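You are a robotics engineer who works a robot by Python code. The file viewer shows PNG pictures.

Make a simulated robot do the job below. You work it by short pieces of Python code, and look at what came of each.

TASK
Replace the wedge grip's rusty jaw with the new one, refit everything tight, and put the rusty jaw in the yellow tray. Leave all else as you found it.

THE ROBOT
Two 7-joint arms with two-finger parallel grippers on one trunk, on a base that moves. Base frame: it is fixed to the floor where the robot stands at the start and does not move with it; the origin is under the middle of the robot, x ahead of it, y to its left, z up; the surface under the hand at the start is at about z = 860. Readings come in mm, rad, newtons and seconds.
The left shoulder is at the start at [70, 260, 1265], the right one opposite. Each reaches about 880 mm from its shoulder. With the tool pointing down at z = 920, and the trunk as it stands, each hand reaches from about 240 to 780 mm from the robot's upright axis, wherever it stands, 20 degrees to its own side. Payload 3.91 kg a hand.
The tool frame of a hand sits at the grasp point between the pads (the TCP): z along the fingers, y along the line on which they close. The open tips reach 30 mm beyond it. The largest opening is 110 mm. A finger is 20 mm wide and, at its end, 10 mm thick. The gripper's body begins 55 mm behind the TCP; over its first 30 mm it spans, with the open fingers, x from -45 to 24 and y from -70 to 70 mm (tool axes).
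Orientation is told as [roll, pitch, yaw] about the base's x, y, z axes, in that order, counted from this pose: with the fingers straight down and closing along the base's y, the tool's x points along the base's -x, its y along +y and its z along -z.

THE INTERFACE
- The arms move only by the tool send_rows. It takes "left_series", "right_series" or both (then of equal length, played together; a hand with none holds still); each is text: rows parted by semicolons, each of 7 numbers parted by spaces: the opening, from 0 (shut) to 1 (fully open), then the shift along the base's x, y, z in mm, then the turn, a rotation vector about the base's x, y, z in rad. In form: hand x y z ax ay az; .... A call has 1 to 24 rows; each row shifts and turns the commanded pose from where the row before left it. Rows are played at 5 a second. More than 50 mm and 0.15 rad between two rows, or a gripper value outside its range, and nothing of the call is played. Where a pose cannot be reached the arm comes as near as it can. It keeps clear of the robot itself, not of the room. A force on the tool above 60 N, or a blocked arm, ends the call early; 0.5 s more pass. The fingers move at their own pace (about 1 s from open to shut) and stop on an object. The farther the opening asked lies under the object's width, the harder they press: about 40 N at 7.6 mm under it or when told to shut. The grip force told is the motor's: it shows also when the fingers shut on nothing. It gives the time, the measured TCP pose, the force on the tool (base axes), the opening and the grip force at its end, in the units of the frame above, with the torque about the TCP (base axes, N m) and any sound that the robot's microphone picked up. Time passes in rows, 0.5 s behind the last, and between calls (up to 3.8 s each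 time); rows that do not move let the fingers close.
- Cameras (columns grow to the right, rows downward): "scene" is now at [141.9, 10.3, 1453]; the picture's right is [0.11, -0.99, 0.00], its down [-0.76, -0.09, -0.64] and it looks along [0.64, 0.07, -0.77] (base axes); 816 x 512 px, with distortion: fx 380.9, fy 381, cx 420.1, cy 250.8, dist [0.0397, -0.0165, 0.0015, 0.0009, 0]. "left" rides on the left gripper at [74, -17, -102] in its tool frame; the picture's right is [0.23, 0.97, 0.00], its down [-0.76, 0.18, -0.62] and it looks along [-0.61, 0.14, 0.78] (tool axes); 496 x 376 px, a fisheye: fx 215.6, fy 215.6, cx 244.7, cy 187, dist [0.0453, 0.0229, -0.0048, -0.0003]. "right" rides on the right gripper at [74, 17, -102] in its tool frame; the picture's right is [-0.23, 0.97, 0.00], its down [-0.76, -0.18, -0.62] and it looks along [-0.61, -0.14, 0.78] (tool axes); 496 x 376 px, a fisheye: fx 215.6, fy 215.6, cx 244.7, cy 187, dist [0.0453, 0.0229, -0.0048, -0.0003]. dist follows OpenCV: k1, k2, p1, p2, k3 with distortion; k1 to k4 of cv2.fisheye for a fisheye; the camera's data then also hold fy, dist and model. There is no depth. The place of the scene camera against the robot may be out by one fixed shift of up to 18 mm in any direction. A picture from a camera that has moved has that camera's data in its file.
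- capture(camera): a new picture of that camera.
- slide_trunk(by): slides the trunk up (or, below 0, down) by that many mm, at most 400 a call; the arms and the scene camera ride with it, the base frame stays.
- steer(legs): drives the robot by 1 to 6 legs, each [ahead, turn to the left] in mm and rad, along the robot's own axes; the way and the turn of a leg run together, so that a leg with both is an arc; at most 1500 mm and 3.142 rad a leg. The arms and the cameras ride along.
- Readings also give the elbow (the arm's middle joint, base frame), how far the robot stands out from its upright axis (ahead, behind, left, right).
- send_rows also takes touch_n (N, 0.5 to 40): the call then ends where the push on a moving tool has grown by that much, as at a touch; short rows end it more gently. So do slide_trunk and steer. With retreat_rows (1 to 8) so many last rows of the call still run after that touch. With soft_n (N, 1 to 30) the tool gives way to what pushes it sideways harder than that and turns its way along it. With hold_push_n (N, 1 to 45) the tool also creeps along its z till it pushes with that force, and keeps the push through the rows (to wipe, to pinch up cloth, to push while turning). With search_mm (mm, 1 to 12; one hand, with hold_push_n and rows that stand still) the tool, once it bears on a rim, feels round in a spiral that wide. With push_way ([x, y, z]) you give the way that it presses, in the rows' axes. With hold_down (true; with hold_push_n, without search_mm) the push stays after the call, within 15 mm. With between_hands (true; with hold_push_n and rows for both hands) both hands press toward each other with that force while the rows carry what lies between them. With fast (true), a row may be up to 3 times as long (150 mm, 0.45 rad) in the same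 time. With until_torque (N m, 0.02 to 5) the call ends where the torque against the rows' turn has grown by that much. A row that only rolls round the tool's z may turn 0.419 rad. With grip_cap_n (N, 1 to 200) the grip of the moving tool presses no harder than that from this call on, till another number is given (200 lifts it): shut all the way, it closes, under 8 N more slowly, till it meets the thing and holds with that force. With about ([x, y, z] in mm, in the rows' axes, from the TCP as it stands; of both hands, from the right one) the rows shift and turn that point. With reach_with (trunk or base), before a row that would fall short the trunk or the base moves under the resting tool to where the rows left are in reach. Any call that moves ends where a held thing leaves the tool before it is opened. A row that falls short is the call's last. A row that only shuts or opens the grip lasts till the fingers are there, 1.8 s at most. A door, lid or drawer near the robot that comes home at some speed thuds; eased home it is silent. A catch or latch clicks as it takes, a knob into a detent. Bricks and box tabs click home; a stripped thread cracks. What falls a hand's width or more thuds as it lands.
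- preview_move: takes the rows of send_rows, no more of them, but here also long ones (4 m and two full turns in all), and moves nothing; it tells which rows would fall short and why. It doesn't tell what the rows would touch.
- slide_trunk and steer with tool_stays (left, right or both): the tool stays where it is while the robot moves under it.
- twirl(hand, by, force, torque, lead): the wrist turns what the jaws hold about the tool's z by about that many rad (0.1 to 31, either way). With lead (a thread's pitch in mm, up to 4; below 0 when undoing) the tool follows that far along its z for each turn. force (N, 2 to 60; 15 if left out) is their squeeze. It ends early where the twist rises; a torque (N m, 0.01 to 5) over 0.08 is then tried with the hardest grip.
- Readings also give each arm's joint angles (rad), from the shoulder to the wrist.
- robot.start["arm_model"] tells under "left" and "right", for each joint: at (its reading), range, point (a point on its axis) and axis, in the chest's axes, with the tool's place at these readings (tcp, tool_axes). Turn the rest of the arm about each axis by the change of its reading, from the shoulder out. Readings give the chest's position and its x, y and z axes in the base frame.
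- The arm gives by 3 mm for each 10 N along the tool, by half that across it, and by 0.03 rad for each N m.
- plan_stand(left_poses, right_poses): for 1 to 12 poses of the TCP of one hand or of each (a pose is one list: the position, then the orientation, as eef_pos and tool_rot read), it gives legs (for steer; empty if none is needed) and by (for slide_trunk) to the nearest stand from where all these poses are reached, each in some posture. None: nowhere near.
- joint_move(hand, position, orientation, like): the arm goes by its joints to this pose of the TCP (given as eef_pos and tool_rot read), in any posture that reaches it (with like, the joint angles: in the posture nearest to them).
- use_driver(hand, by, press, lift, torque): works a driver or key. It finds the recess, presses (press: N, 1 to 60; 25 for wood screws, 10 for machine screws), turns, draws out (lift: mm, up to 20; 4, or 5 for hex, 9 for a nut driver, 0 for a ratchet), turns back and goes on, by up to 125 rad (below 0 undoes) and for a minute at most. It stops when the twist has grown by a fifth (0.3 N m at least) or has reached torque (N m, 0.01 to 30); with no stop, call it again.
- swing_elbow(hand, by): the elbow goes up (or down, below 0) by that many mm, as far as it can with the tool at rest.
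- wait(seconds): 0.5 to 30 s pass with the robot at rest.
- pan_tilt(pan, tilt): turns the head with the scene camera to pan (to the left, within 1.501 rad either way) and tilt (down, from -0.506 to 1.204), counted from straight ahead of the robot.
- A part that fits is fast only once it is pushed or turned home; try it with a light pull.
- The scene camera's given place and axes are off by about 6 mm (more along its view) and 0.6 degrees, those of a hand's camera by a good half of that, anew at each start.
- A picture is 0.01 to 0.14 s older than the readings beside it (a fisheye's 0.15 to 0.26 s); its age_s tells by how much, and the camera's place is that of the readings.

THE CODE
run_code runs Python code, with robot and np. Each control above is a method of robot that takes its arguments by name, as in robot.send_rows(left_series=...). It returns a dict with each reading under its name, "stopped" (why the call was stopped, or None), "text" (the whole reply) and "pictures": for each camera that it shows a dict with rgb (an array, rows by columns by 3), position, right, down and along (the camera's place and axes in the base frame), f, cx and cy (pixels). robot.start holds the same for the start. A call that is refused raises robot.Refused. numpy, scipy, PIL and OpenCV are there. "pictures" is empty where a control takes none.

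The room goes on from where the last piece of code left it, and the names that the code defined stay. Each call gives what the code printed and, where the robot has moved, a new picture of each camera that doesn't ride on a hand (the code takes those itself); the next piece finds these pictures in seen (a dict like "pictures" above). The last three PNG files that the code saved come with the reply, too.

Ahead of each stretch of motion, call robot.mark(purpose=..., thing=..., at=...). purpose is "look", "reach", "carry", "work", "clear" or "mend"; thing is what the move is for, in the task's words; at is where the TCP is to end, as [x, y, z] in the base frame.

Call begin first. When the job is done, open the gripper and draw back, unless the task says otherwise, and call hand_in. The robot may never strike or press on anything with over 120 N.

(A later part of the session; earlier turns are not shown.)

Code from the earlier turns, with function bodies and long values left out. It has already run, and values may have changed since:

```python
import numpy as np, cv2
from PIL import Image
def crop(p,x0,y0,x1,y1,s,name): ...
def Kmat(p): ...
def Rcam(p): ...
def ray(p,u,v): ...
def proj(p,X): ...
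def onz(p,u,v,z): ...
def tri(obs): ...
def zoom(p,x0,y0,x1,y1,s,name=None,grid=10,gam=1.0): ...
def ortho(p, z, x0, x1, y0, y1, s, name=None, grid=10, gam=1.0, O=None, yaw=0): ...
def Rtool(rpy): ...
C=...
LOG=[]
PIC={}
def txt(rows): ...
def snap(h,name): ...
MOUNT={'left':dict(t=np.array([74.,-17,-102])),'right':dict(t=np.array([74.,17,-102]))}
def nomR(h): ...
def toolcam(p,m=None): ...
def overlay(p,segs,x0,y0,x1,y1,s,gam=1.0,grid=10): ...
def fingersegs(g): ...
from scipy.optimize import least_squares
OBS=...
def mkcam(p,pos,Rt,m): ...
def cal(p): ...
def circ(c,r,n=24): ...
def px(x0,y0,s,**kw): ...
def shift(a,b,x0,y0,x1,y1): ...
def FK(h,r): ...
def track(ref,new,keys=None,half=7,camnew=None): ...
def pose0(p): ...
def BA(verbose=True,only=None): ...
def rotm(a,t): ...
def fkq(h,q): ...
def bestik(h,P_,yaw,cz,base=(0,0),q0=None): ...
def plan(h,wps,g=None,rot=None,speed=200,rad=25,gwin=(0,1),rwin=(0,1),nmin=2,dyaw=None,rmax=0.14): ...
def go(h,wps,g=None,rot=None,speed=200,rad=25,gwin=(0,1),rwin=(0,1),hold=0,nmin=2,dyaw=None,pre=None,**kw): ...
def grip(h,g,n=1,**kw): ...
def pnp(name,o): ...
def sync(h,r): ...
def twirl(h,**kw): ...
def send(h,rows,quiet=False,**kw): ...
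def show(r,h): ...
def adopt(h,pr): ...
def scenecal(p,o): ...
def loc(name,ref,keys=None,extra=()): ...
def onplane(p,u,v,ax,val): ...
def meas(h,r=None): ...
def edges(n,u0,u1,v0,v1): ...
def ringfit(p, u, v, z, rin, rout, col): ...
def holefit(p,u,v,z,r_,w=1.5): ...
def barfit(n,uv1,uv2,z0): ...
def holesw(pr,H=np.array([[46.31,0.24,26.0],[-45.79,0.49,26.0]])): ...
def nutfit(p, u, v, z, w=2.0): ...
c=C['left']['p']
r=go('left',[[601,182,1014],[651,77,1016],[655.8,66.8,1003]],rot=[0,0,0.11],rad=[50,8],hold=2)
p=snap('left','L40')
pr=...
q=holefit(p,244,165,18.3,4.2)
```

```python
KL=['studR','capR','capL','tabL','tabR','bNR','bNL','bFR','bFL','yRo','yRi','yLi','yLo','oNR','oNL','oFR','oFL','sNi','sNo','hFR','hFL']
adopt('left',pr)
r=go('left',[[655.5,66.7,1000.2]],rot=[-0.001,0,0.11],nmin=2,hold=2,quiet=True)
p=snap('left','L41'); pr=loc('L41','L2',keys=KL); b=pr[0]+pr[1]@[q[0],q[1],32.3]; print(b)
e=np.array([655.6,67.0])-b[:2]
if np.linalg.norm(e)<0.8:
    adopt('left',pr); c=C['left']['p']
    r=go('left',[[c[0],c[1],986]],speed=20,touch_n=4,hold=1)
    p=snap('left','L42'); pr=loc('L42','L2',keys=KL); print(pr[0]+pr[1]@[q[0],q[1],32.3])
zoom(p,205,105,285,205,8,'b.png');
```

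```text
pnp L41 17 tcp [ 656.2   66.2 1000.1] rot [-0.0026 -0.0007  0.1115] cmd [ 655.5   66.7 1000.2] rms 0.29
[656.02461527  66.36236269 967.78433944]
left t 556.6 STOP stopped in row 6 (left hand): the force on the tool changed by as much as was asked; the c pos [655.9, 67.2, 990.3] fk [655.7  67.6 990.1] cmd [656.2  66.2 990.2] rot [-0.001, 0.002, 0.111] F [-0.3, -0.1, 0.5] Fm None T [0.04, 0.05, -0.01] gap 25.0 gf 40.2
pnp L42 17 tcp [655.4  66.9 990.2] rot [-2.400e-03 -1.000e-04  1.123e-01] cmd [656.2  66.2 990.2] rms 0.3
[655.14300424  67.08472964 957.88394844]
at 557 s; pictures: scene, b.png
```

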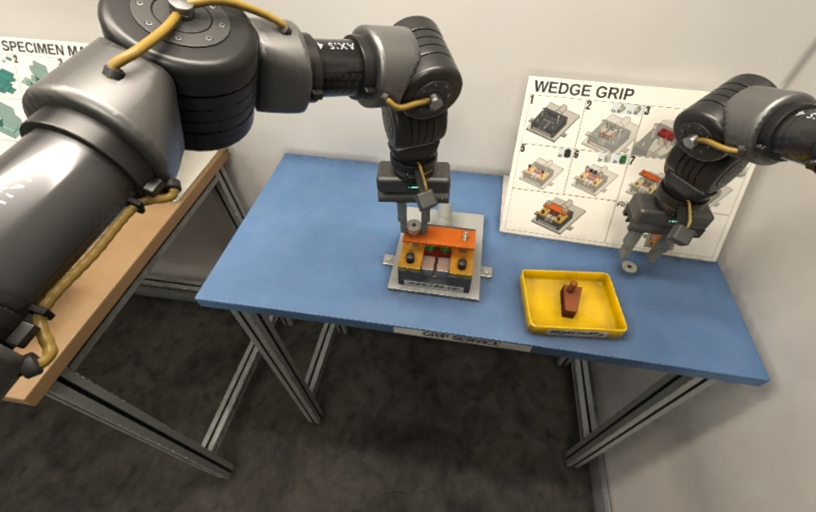

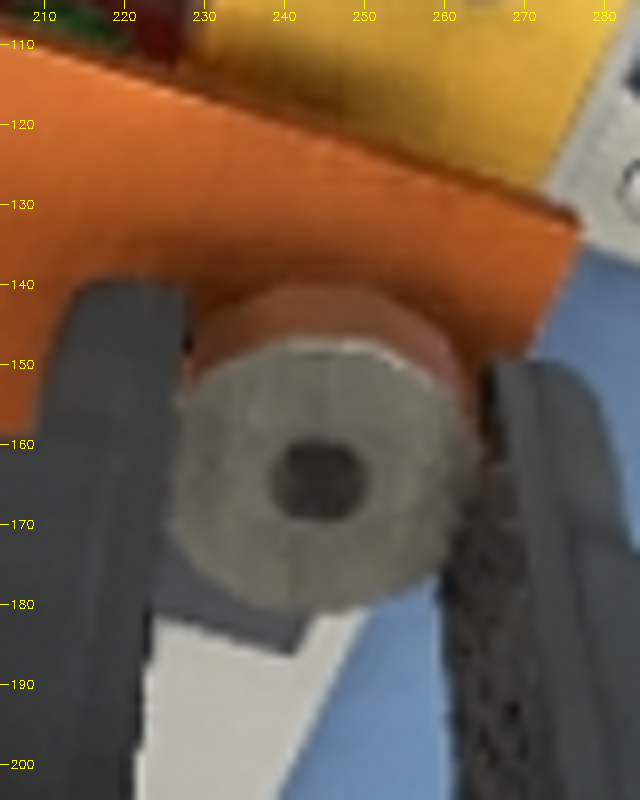

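```python
for i in (3,4): print(LOG[i][2]['right_wrist_torque'],LOG[i][2]['stopped'],LOG[i][2]['right_tool_rot'])
robot.mark(purpose='work',thing='left thumb nut',at=[655.6,67.0,984.6])
r=twirl('left',by=31,force=15,torque=0.4,lead=1.25)
print(r['text'])
p=snap('left','L43')
zoom(p,205,105,285,205,8,'b.png');
```

```text
[0.06, 0.0, 0.03] None [0.001, 0.002, -0.003]
[-0.08, -0.02, -0.12] None [0.001, 0.002, 0.06]
left t 619.6  pos [654.9, 67.4, 988.0] fk [655.7  67.3 987.3] cmd [655.3  67.3 987.6] rot [0.006, -0.006, 0.975] F [-0.3, 0.4, -0.2] Fm [-0.08, 0.04, -0.64] T [-0.01, -0.02, 0.0] gap 39.5 gf 0.0
    fingers rolled: 21.118 | strokes: 7
t: 619.6
left_eef_pos: [654.9, 67.4, 988.0]
left_tool_rot: [0.006, -0.006, 0.975]
left_wrist_force: [-0.3, 0.4, -0.2]
left_mean force: [-0.08, 0.04, -0.64]
left_wrist_torque: [-0.01, -0.02, 0.0]
left_finger_gap: 39.5
left_grip_force: 0.0
left_joint angles: [1.829, -0.061, -2.286, 1.166, -0.976, 0.51, -2.452]
left_elbow: [473.8, 215.8, 1343.1]
right_eef_pos: [697.4, -346.1, 934.9]
right_tool_rot: [0.001, 0.002, -0.003]
right_wrist_force: [0.4, 0.1, -0.6]
right_mean force: [0.1, 0.38, -0.09]
right_wrist_torque: [0.03, 0.01, -0.01]
right_finger_gap: 40.1
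right_grip_force: 0.0
right_joint angles: [1.649, 0.394, -2.197, 0.927, -1.117, 0.408, 2.18]
right_elbow: [469.0, -382.2, 1277.8]
trunk travel left (down, up): [-778.0, 162.0]
robot x, y, heading: [36.7, 2.9, 0.001]
stands out: [711.0, 284.0, 325.0, 463.0]
chest position: [40.5, 0.4, 1267.8]
chest axes: [[1.0, 0.0002, -0.0003], [-0.0002, 1.0, 0.0001], [0.0003, -0.0001, 1.0]]
head pan, tilt: [0.112, 0.874]
fingers rolled: 21.118
strokes: 7
at 620 s; pictures: scene, b.png
```

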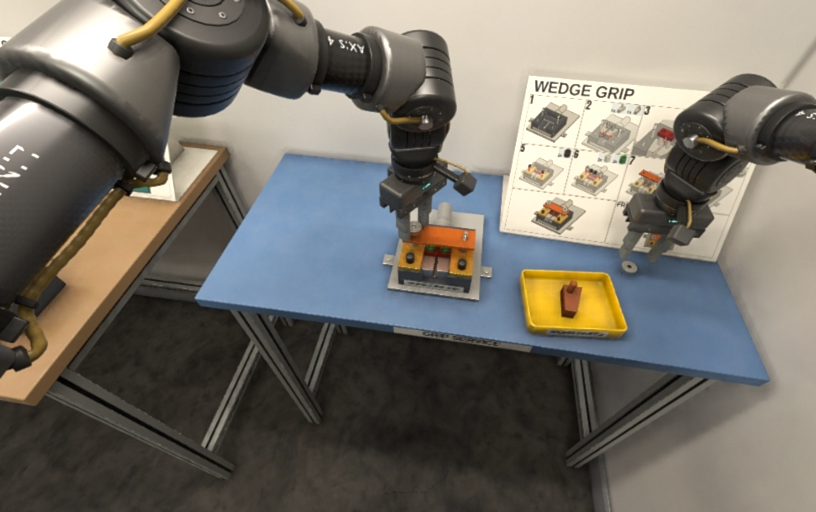

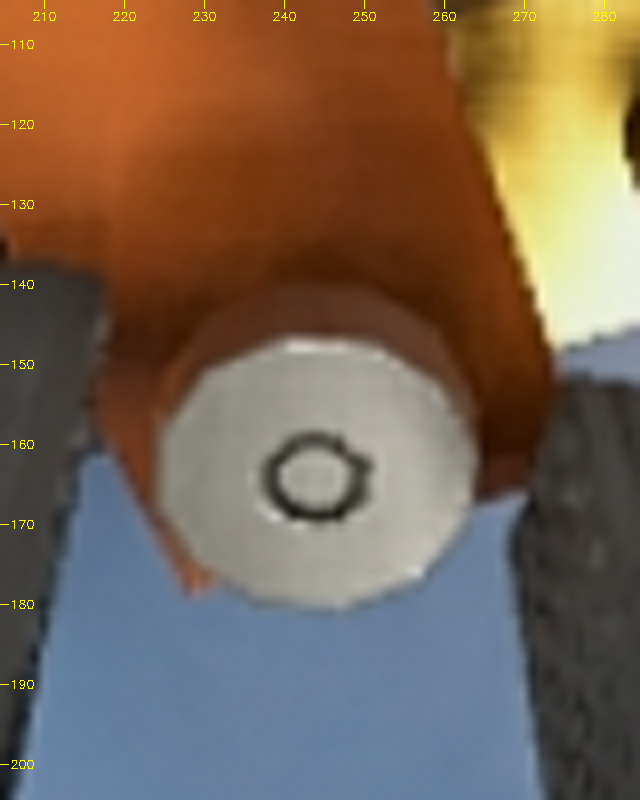

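```python
r=twirl('left',by=15,force=15,torque=0.4,lead=1.25)
p=snap('left','L44')
Image.fromarray(np.hstack([zoom(PIC[n],205,105,285,205,8) for n in ['L3','L43','L44']])).save('b.png')
print(r["left_joint angles"])
```

```text
left t 667.0 STOP the twist at the wrist rose to the torque asked for pos [655.5, 67.1, 984.4] fk [655.7  67.2 984.1] cmd [655.6  67.1 984.2] rot [-0.009, -0.007, 2.912] F [0.1, 0.3, 0.6] Fm [0.13, 0.22, -0.01] T [0.01, -0.02, -0.03] gap 40.5 gf 0.1
    fingers rolled: 7.487 | strokes: 5 | stopped: the twist at the wrist rose to the torque asked for
[1.639, -0.009, -1.836, 0.981, -1.396, 0.204, -0.805]
at 667 s; pictures: scene, b.png
```

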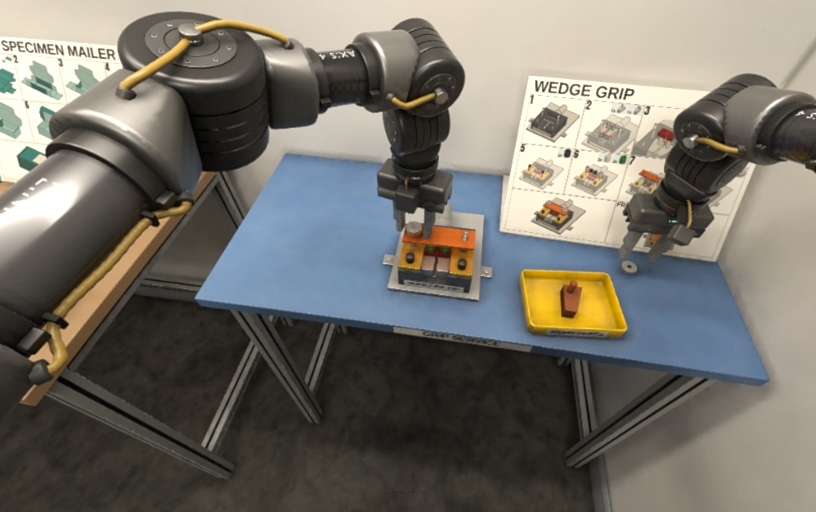

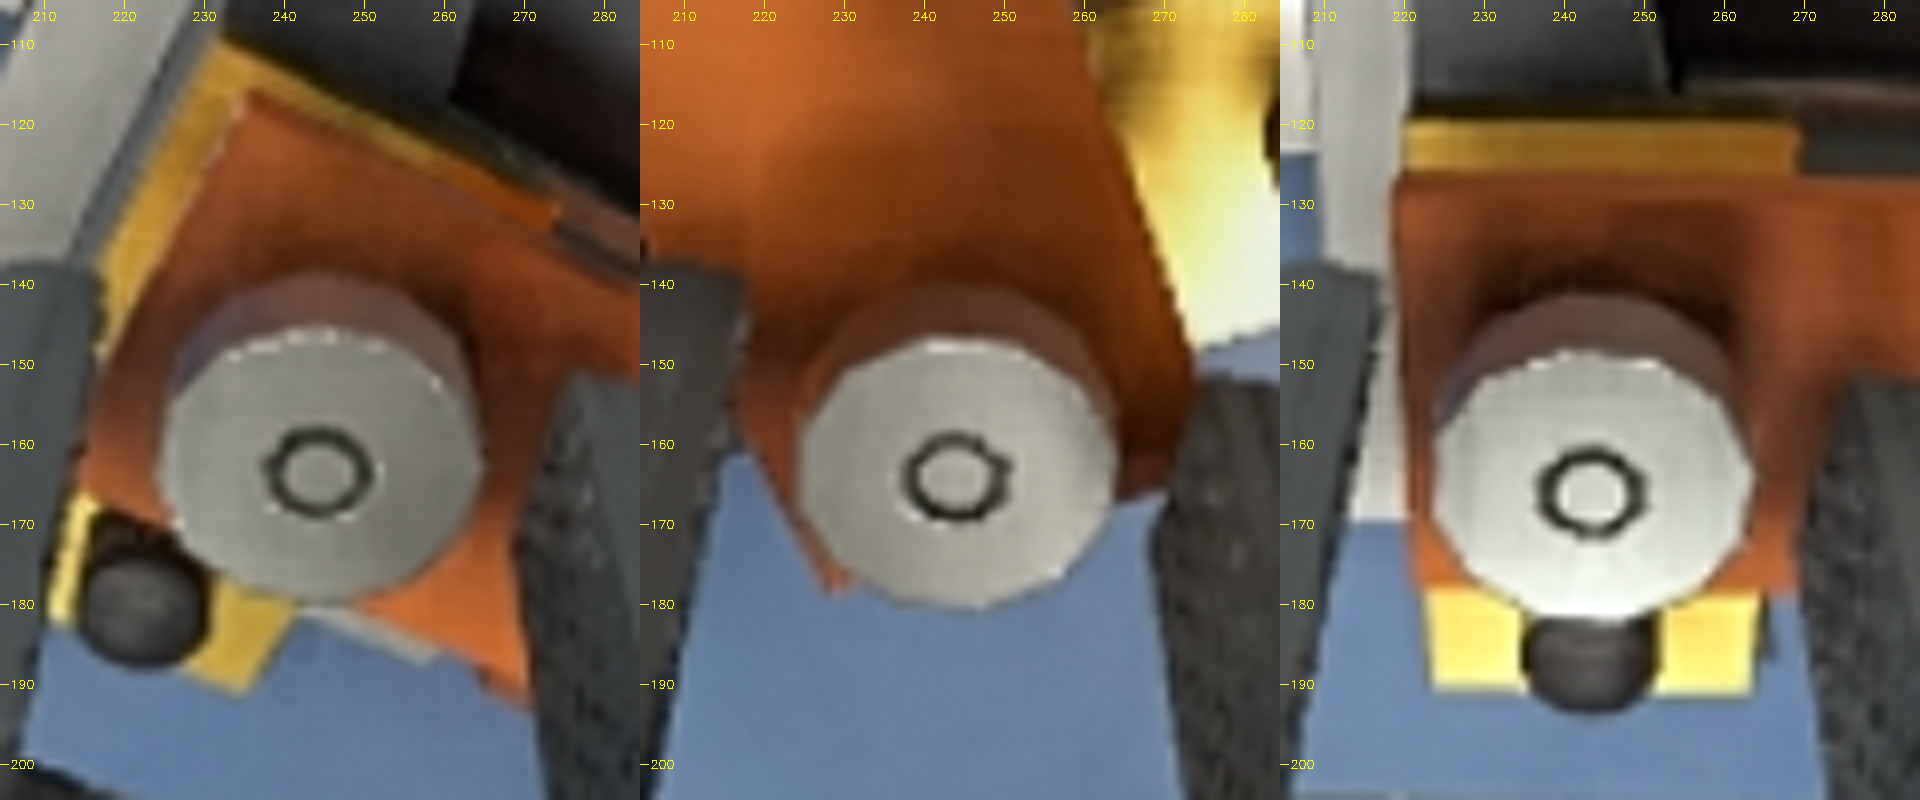

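```python
robot.mark(purpose='clear',thing='left thumb nut',at=[570,270,1040])
r=go('left',[[655.6,67.1,1025],[570,270,1040]],g=60,rad=25,gwin=(0.3,0.8))
p=snap('right','R53')
print(r['right_eef_pos'],FK('right',r)[0],C['right']['p'])
for z in (59.5,61,62.5): print(z,np.round(nutfit(p,245.5,139,z),3))
Image.fromarray(p['rgb']).resize((1488,1128),Image.BICUBIC).save('a.png')
```

```text
left t 669.5  pos [570.1, 270.1, 1040.5] fk [ 571.1  270.6 1040.5] cmd [ 570.  270. 1040.] rot [-0.006, -0.007, 2.909] F [-0.8, 0.0, 0.2] Fm None T [-0.05, 0.0, 0.03] gap 60.0 gf 0.1
[697.4, -346.0, 935.0] [ 696.59807984 -345.15474069  935.07070834] [ 696. -345.  935.]
59.5 [ 0.634 -0.715 13.436  0.157]
61 [-0.122 -0.871 13.557  0.171]
62.5 [-0.865 -1.038 13.655  0.166]
at 670 s; pictures: scene, a.png
```

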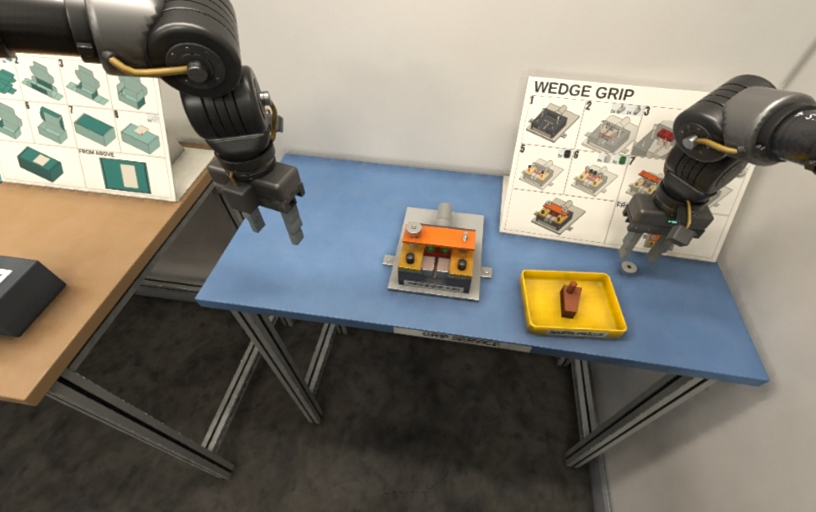

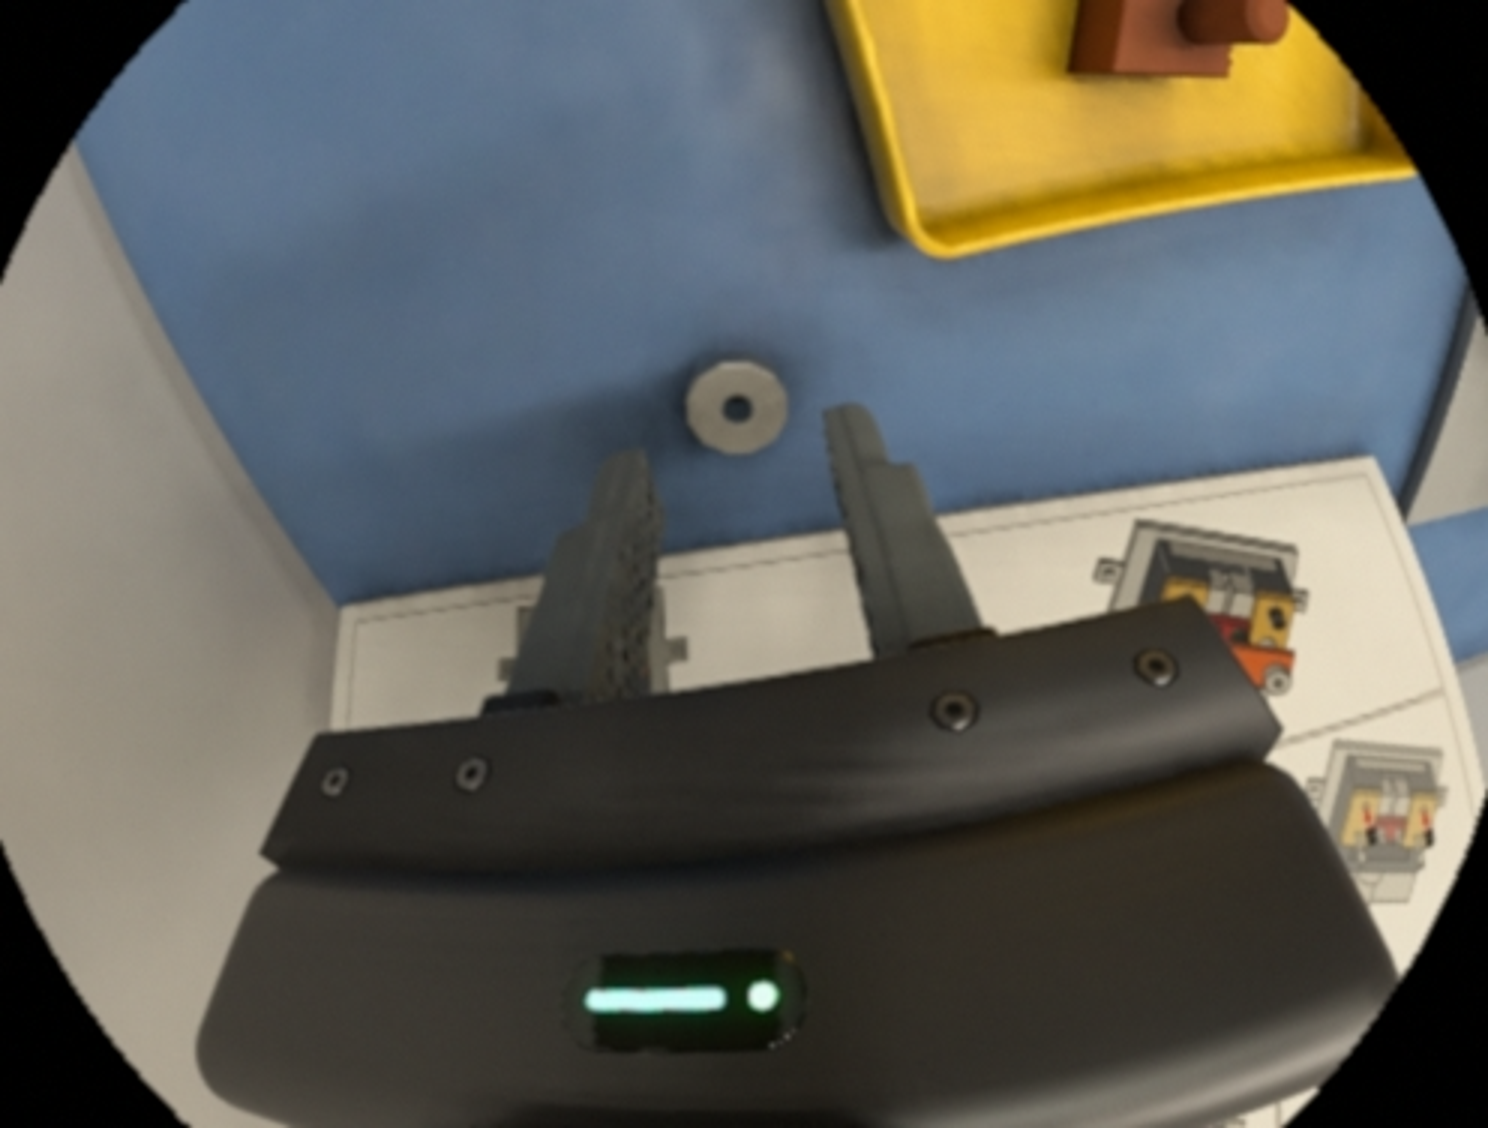

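```python
robot.mark(purpose='reach',thing='right thumb nut',at=[696.8,-346,892.5])
c=C['right']['p']
r=go('right',[[c[0]+0.2,c[1]-0.6,892.5]],g=38,speed=110,hold=1,quiet=True)
r=grip('right',0,n=1,grip_cap_n=200,quiet=True)
r=grip('right',0,n=2)
p=snap('right','R54')
for z in (17,18.3,19.5): print(z,np.round(nutfit(p,246,165,z),3),np.round(holefit(p,246,165,z,4.2),2))
print([ (k,r[k]) for k in r if 'allow' in k])
Image.fromarray(np.hstack([zoom(PIC[n],205,115,285,205,8) for n in ['R54','R6']])).save('a.png')
```

```text
right t 672.3  pos [697.5, -346.5, 892.7] fk [ 697.6 -346.1  893. ] cmd [ 696.2 -345.6  892.5] rot [0.002, 0.007, -0.002] F [-0.4, 0.2, 0.8] Fm [-0.02, -0.03, 0.13] T [0.0, 0.01, -0.03] gap 26.9 gf 40.2
17 [ 1.757  0.168 13.387  0.157] [ 1.41  0.18 17.    4.  ]
18.3 [ 9.5900e-01 -1.3000e-02  1.3538e+01  1.4500e-01] [ 6.00e-01 -1.00e-02  1.83e+01  4.00e+00]
19.5 [ 0.228 -0.171 13.657  0.158] [-0.15 -0.18 19.5   4.  ]
[("right joints allow a turn about the tool's z of", [1.222, -5.411])]
at 672 s; pictures: scene, a.png
```

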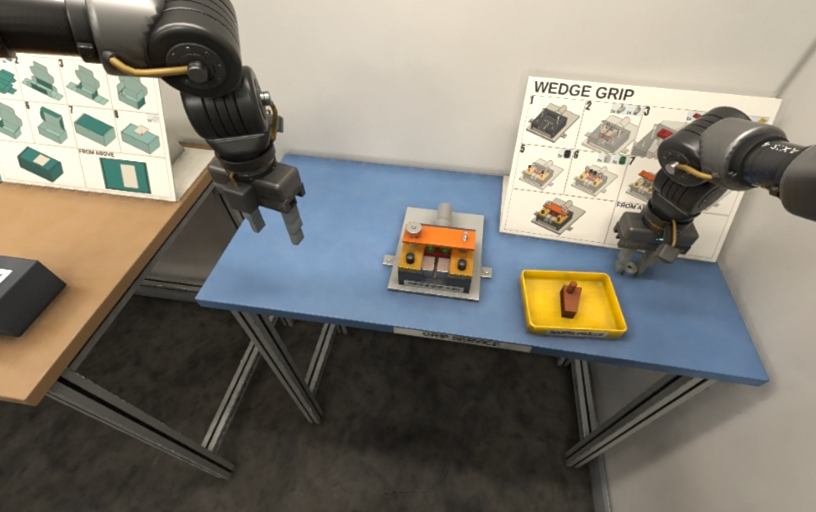

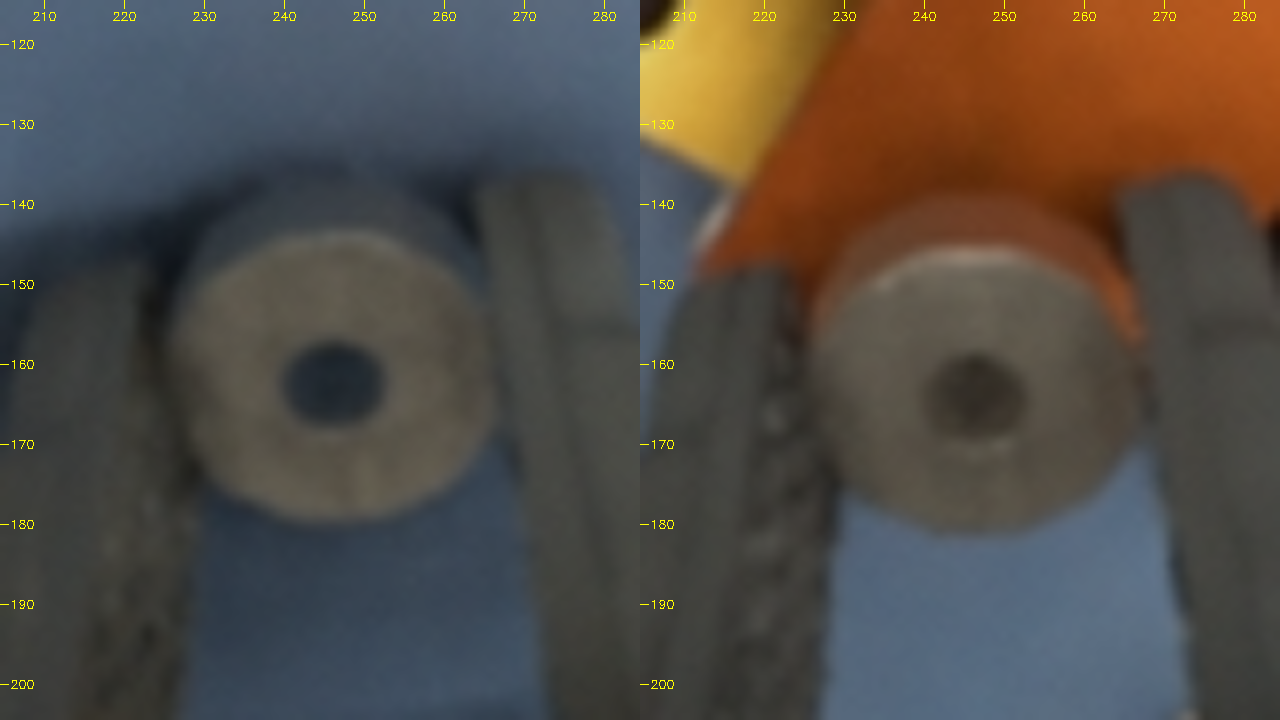

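```python
wps=[[690,-340,1012],[655,-45,1018],[653.4,-24.8,1003]]
kw=dict(rot=[0,0,3.05],dyaw=3.05,rad=[55,10],rwin=(0.15,0.92))
rows=plan('right',wps,None,kw['rot'],170,kw['rad'],(0,1),kw['rwin'],2,3.05,0.30)
print(len(rows),np.abs(np.array(rows)[:,6]).max(),np.linalg.norm(np.array(rows)[:,1:4],axis=1).max())
pv=robot.preview_move(right_series=txt(rows)); print(pv['text'][:600])
```

```text
20 0.28169874904990516 30.001952078655574
every row is in reach
at 672 s; pictures: scene
```

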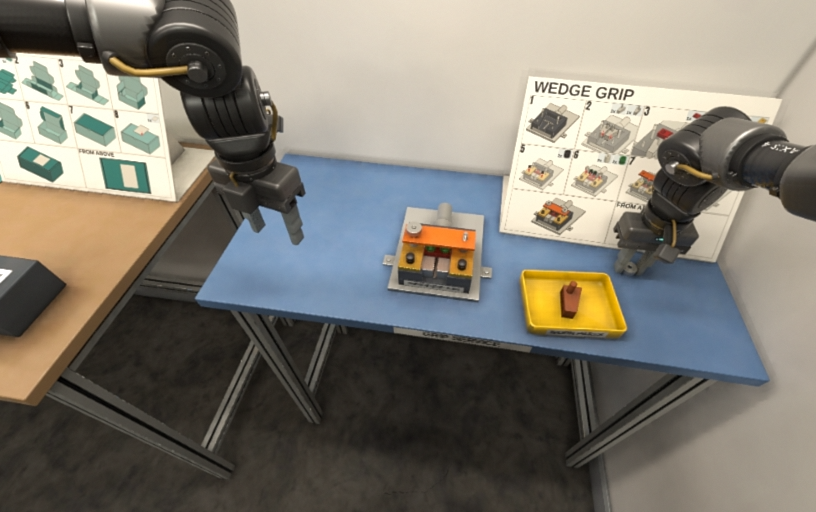

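```python
robot.mark(purpose='carry',thing='right thumb nut',at=[653.4,-24.8,990])
rows2=rows+[np.r_[rows[-1][0],np.zeros(6)]]*3
r=send('right',rows2,fast=True)
p=snap('right','R55')
o={}
for ref in ['L3','R5']:
    o.update(track(ref,'R55',keys=[k for k in OBS[ref] if k not in ('studR',)]))
print(list(o)); pr=pnp('R55',o); p['pr']=pr
q=holefit(p,246,163,18.3,4.2); print(q, pr[0]+pr[1]@[q[0]+0.15,q[1],32.3])
Image.fromarray(np.hstack([PIC['R5']['rgb'],p['rgb']])).resize((1984,752),Image.BICUBIC).save('a.png')
zoom(p,205,105,285,205,8,'b.png');
```

```text
right t 677.0  pos [653.2, -25.2, 1004.0] fk [ 654.1  -26.1 1004.1] cmd [ 653.4  -24.8 1003. ] rot [-0.003, 0.001, 3.046] F [0.1, -1.2, -0.8] Fm [0.41, -0.43, -0.4] T [0.0, 0.0, 0.0] gap 26.9 gf 40.2
['nutL', 'tabR', 'yRi', 'oFR', 'hFR']
pnp R55 5 tcp [ 654.1  -25.3 1003.2] rot [1.7000e-03 7.0000e-04 3.0465e+00] cmd [ 653.4  -24.8 1003. ] rms 0.42
[ 0.79122737 -0.16083189 18.3         4.4       ] [655.08966305 -25.32086258 970.92893406]
at 677 s; pictures: scene, a.png, b.png
```

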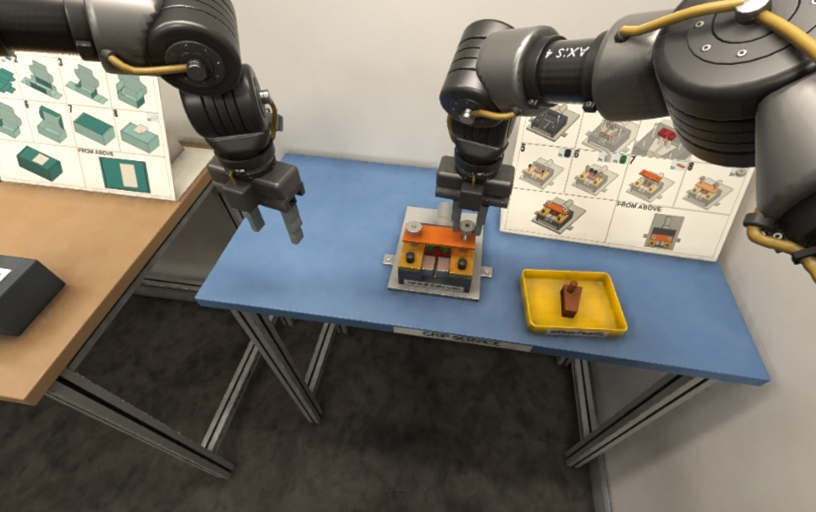

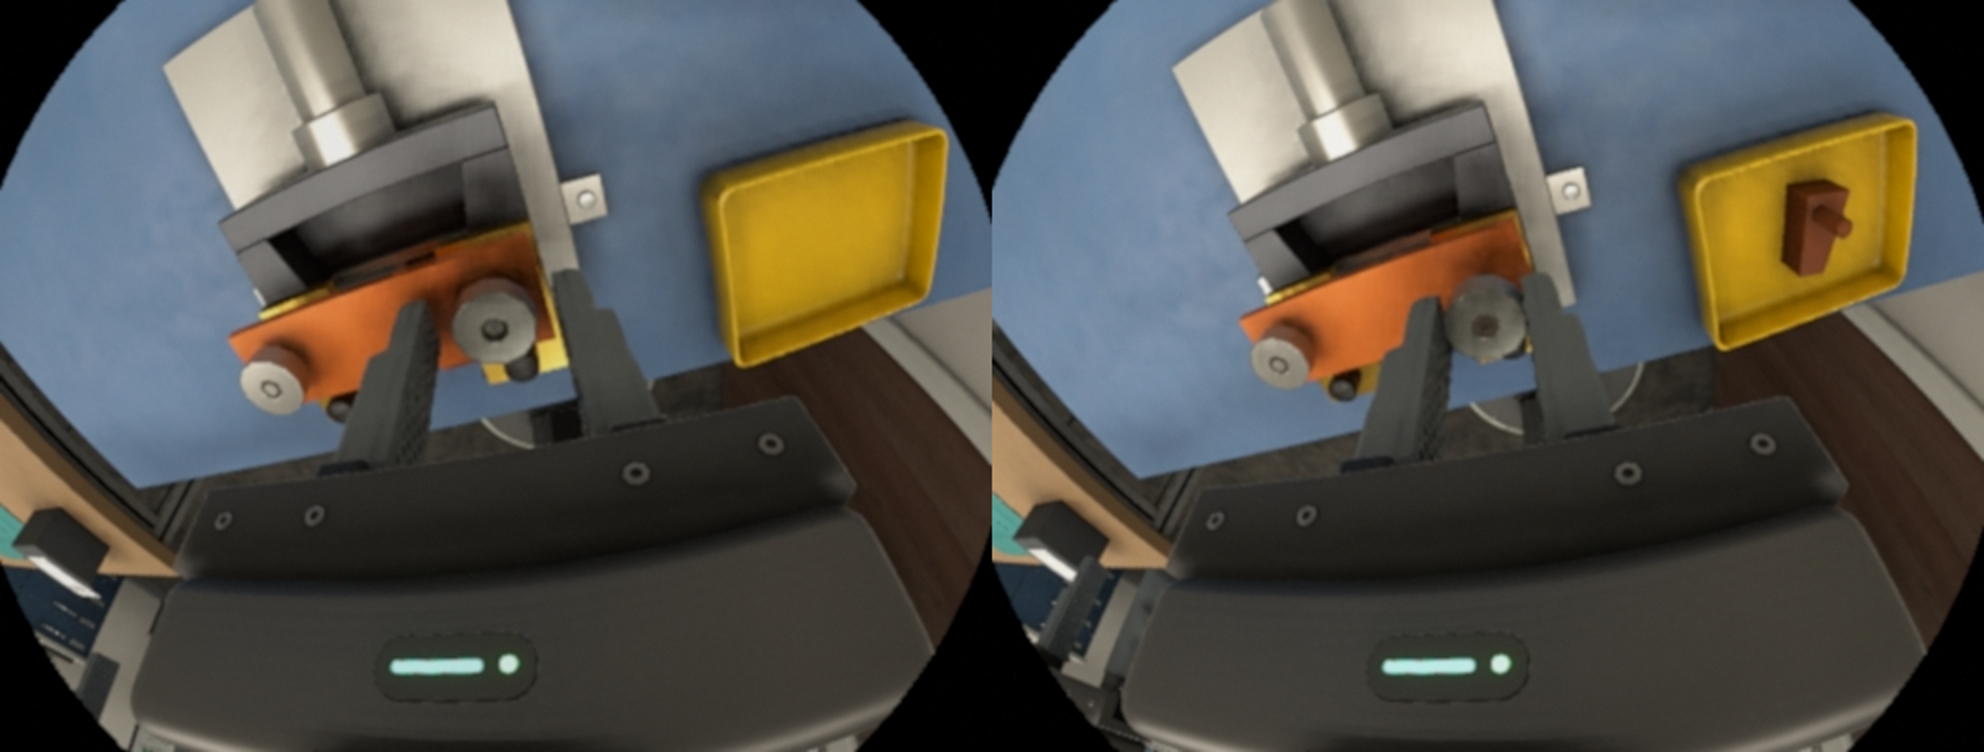

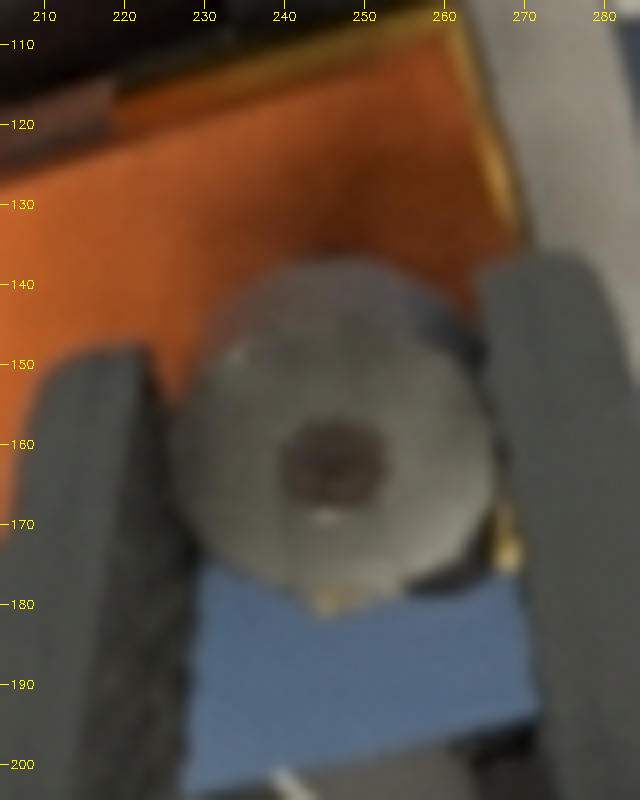

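```python
c=C['right']['p'].copy()
r=go('right',[[c[0]-0.6,c[1]+0.5,1000.3]],nmin=2,quiet=True)
c=C['right']['p'].copy()
r=go('right',[[c[0],c[1],986]],speed=20,touch_n=4,hold=1)
def locR(n):
    o={}
    for ref in ['L3','R5']: o.update(track(ref,n,keys=[k for k in OBS[ref] if k not in ('studR',)]))
    pr=pnp(n,o); PIC[n]['pr']=pr; return pr
p=snap('right','R56'); pr=locR('R56'); print(pr[0]+pr[1]@[0.85,-0.1,32.3])
zoom(p,205,105,285,205,8,'b.png');
```

```text
right t 679.3 STOP stopped in row 6 (right hand): the force on the tool changed by as much as was asked; the  pos [653.2, -24.9, 991.6] fk [653.2 -25.3 992. ] cmd [652.8 -24.3 991.8] rot [-0.003, 0.003, 3.044] F [-0.5, -0.1, 0.4] Fm None T [-0.02, -0.02, -0.01] gap 26.9 gf 40.4
pnp R56 6 tcp [653.4 -25.1 990.9] rot [4.0000e-04 1.7000e-03 3.0448e+00] cmd [652.8 -24.3 991.8] rms 0.41
[654.26985073 -25.117442   958.62686568]
at 679 s; pictures: scene, b.png
```

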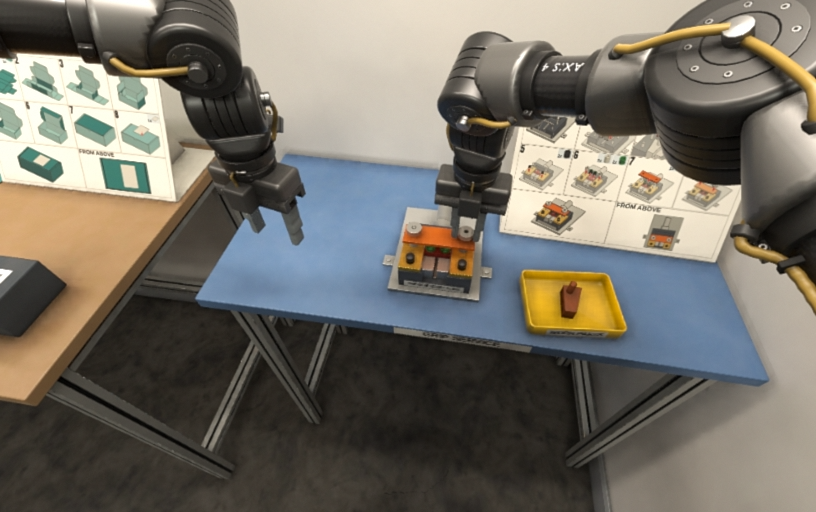

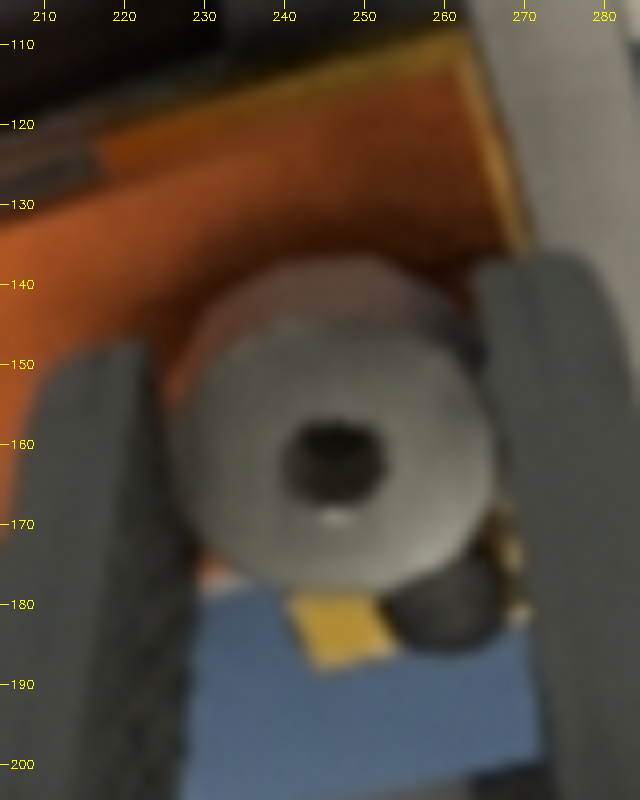

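```python
robot.mark(purpose='work',thing='right thumb nut',at=[654.0,-24.8,984.6])
r=twirl('right',by=31,force=15,torque=0.4,lead=1.25)
p=snap('right','R57')
zoom(p,205,105,285,205,8,'b.png');
```

```text
right t 742.3  pos [653.5, -25.2, 988.7] fk [653.9 -26.  989.3] cmd [653.7 -25.6 989. ] rot [-0.009, 0.005, -0.097] F [0.4, -0.4, -0.1] Fm [-0.23, 0.07, -0.54] T [0.01, 0.0, 0.0] gap 42.6 gf 0.1
    fingers rolled: 18.85 | strokes: 7
at 742 s; pictures: scene, b.png
```

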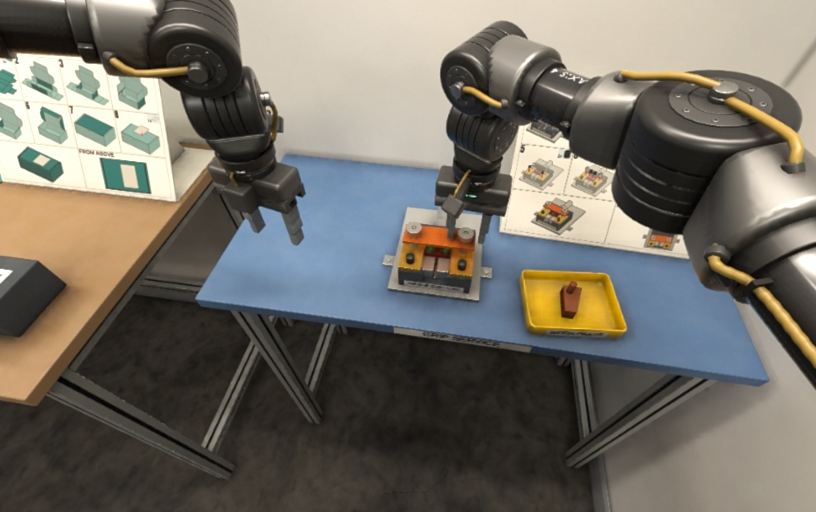

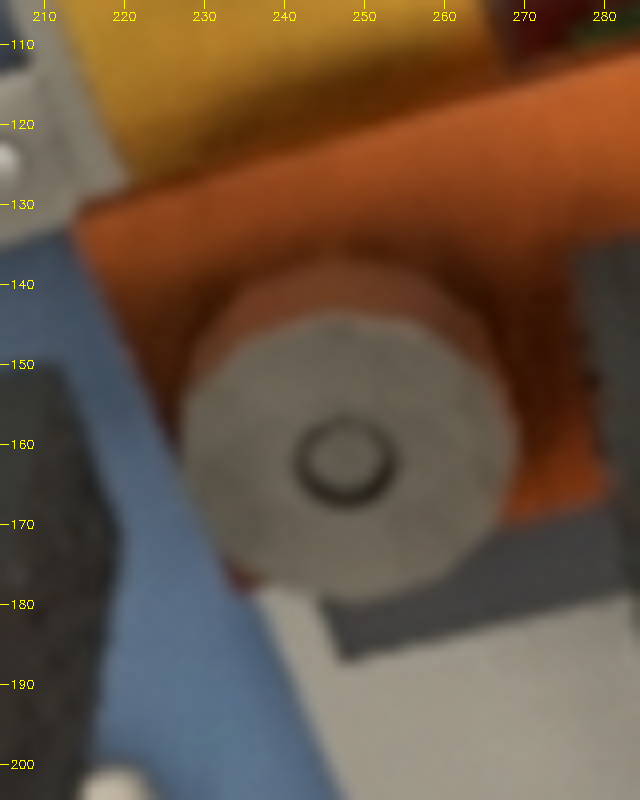

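```python
r=twirl('right',by=16,force=15,torque=0.4,lead=1.25)
p=snap('right','R58')
Image.fromarray(np.hstack([zoom(PIC[n],205,105,285,205,8) for n in ['R3','R57','R58']])).save('b.png')
print(r["right_joint angles"])
```

```text
right t 787.7 STOP the twist at the wrist rose to the torque asked for pos [654.5, -24.1, 987.5] fk [653.8 -24.4 987.7] cmd [654.2 -24.3 987.6] rot [0.007, 0.012, 1.524] F [0.8, 0.4, -0.1] Fm [0.09, -0.34, 0.4] T [0.01, 0.02, 0.01] gap 40.1 gf 0.1
    fingers rolled: 7.645 | strokes: 5 | stopped: the twist at the wrist rose to the torque asked for
[1.649, -0.14, -1.897, 0.85, -1.379, 0.279, 1.049]
at 788 s; pictures: scene, b.png
```

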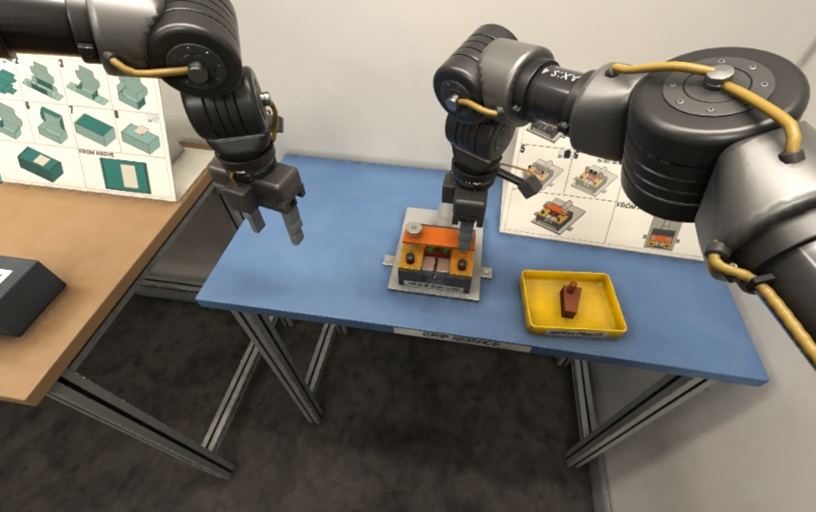

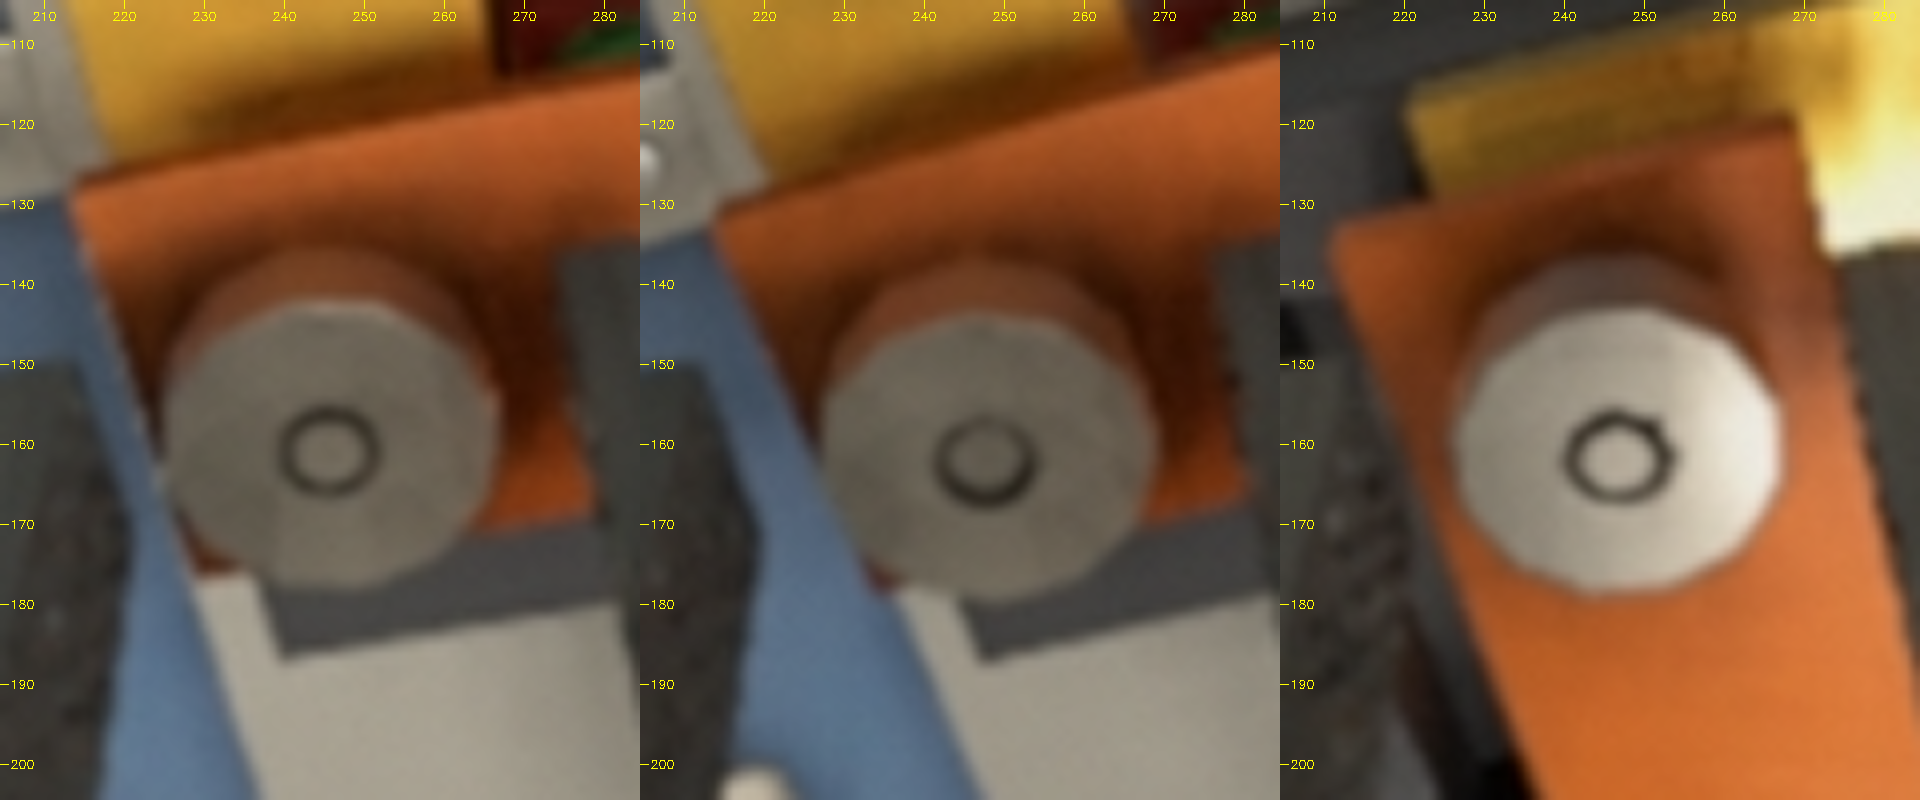

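```python
def nuth(n,u,v):
    p=PIC[n]; q=nutfit(p,u,v,20.0); t=MOUNT[p['hand']]['t']; k=13.5/q[2]
    X=t+(np.r_[q[:2],20.0]-t)*k; return X
for n,uv in [('R3',(245.5,161)),('R56',(246,162.5)),('R57',(247.5,162)),('R58',(246.5,162)),('L3',(244.3,163.3)),('L42',(244,164.5)),('L43',(244,164)),('L44',(243.5,166))]:
    X=nuth(n,*uv); print(n,np.round(X,1),'eef z',PIC[n]['eef'][2],'top',round(PIC[n]['eef'][2]-X[2],1))
Image.fromarray(PIC['R58']['rgb']).resize((1488,1128),Image.BICUBIC).save('a.png')
```

```text
R3 [ 2.6 -0.4 17.6] eef z 984.2 top 966.6
R56 [-0.6 -0.8 20.9] eef z 991.6 top 970.7
R57 [ 0.5  0.9 18.6] eef z 988.7 top 970.1
R58 [-2.  -0.2 23.9] eef z 987.5 top 963.6
L3 [ 0.3  0.2 19.6] eef z 985.6 top 966.0
L42 [ 0.4  0.3 18.1] eef z 990.3 top 972.2
L43 [-2.7  0.7 23.7] eef z 988.0 top 964.3
L44 [-2.9  0.2 21.7] eef z 984.4 top 962.7
at 788 s; pictures: a.png
```

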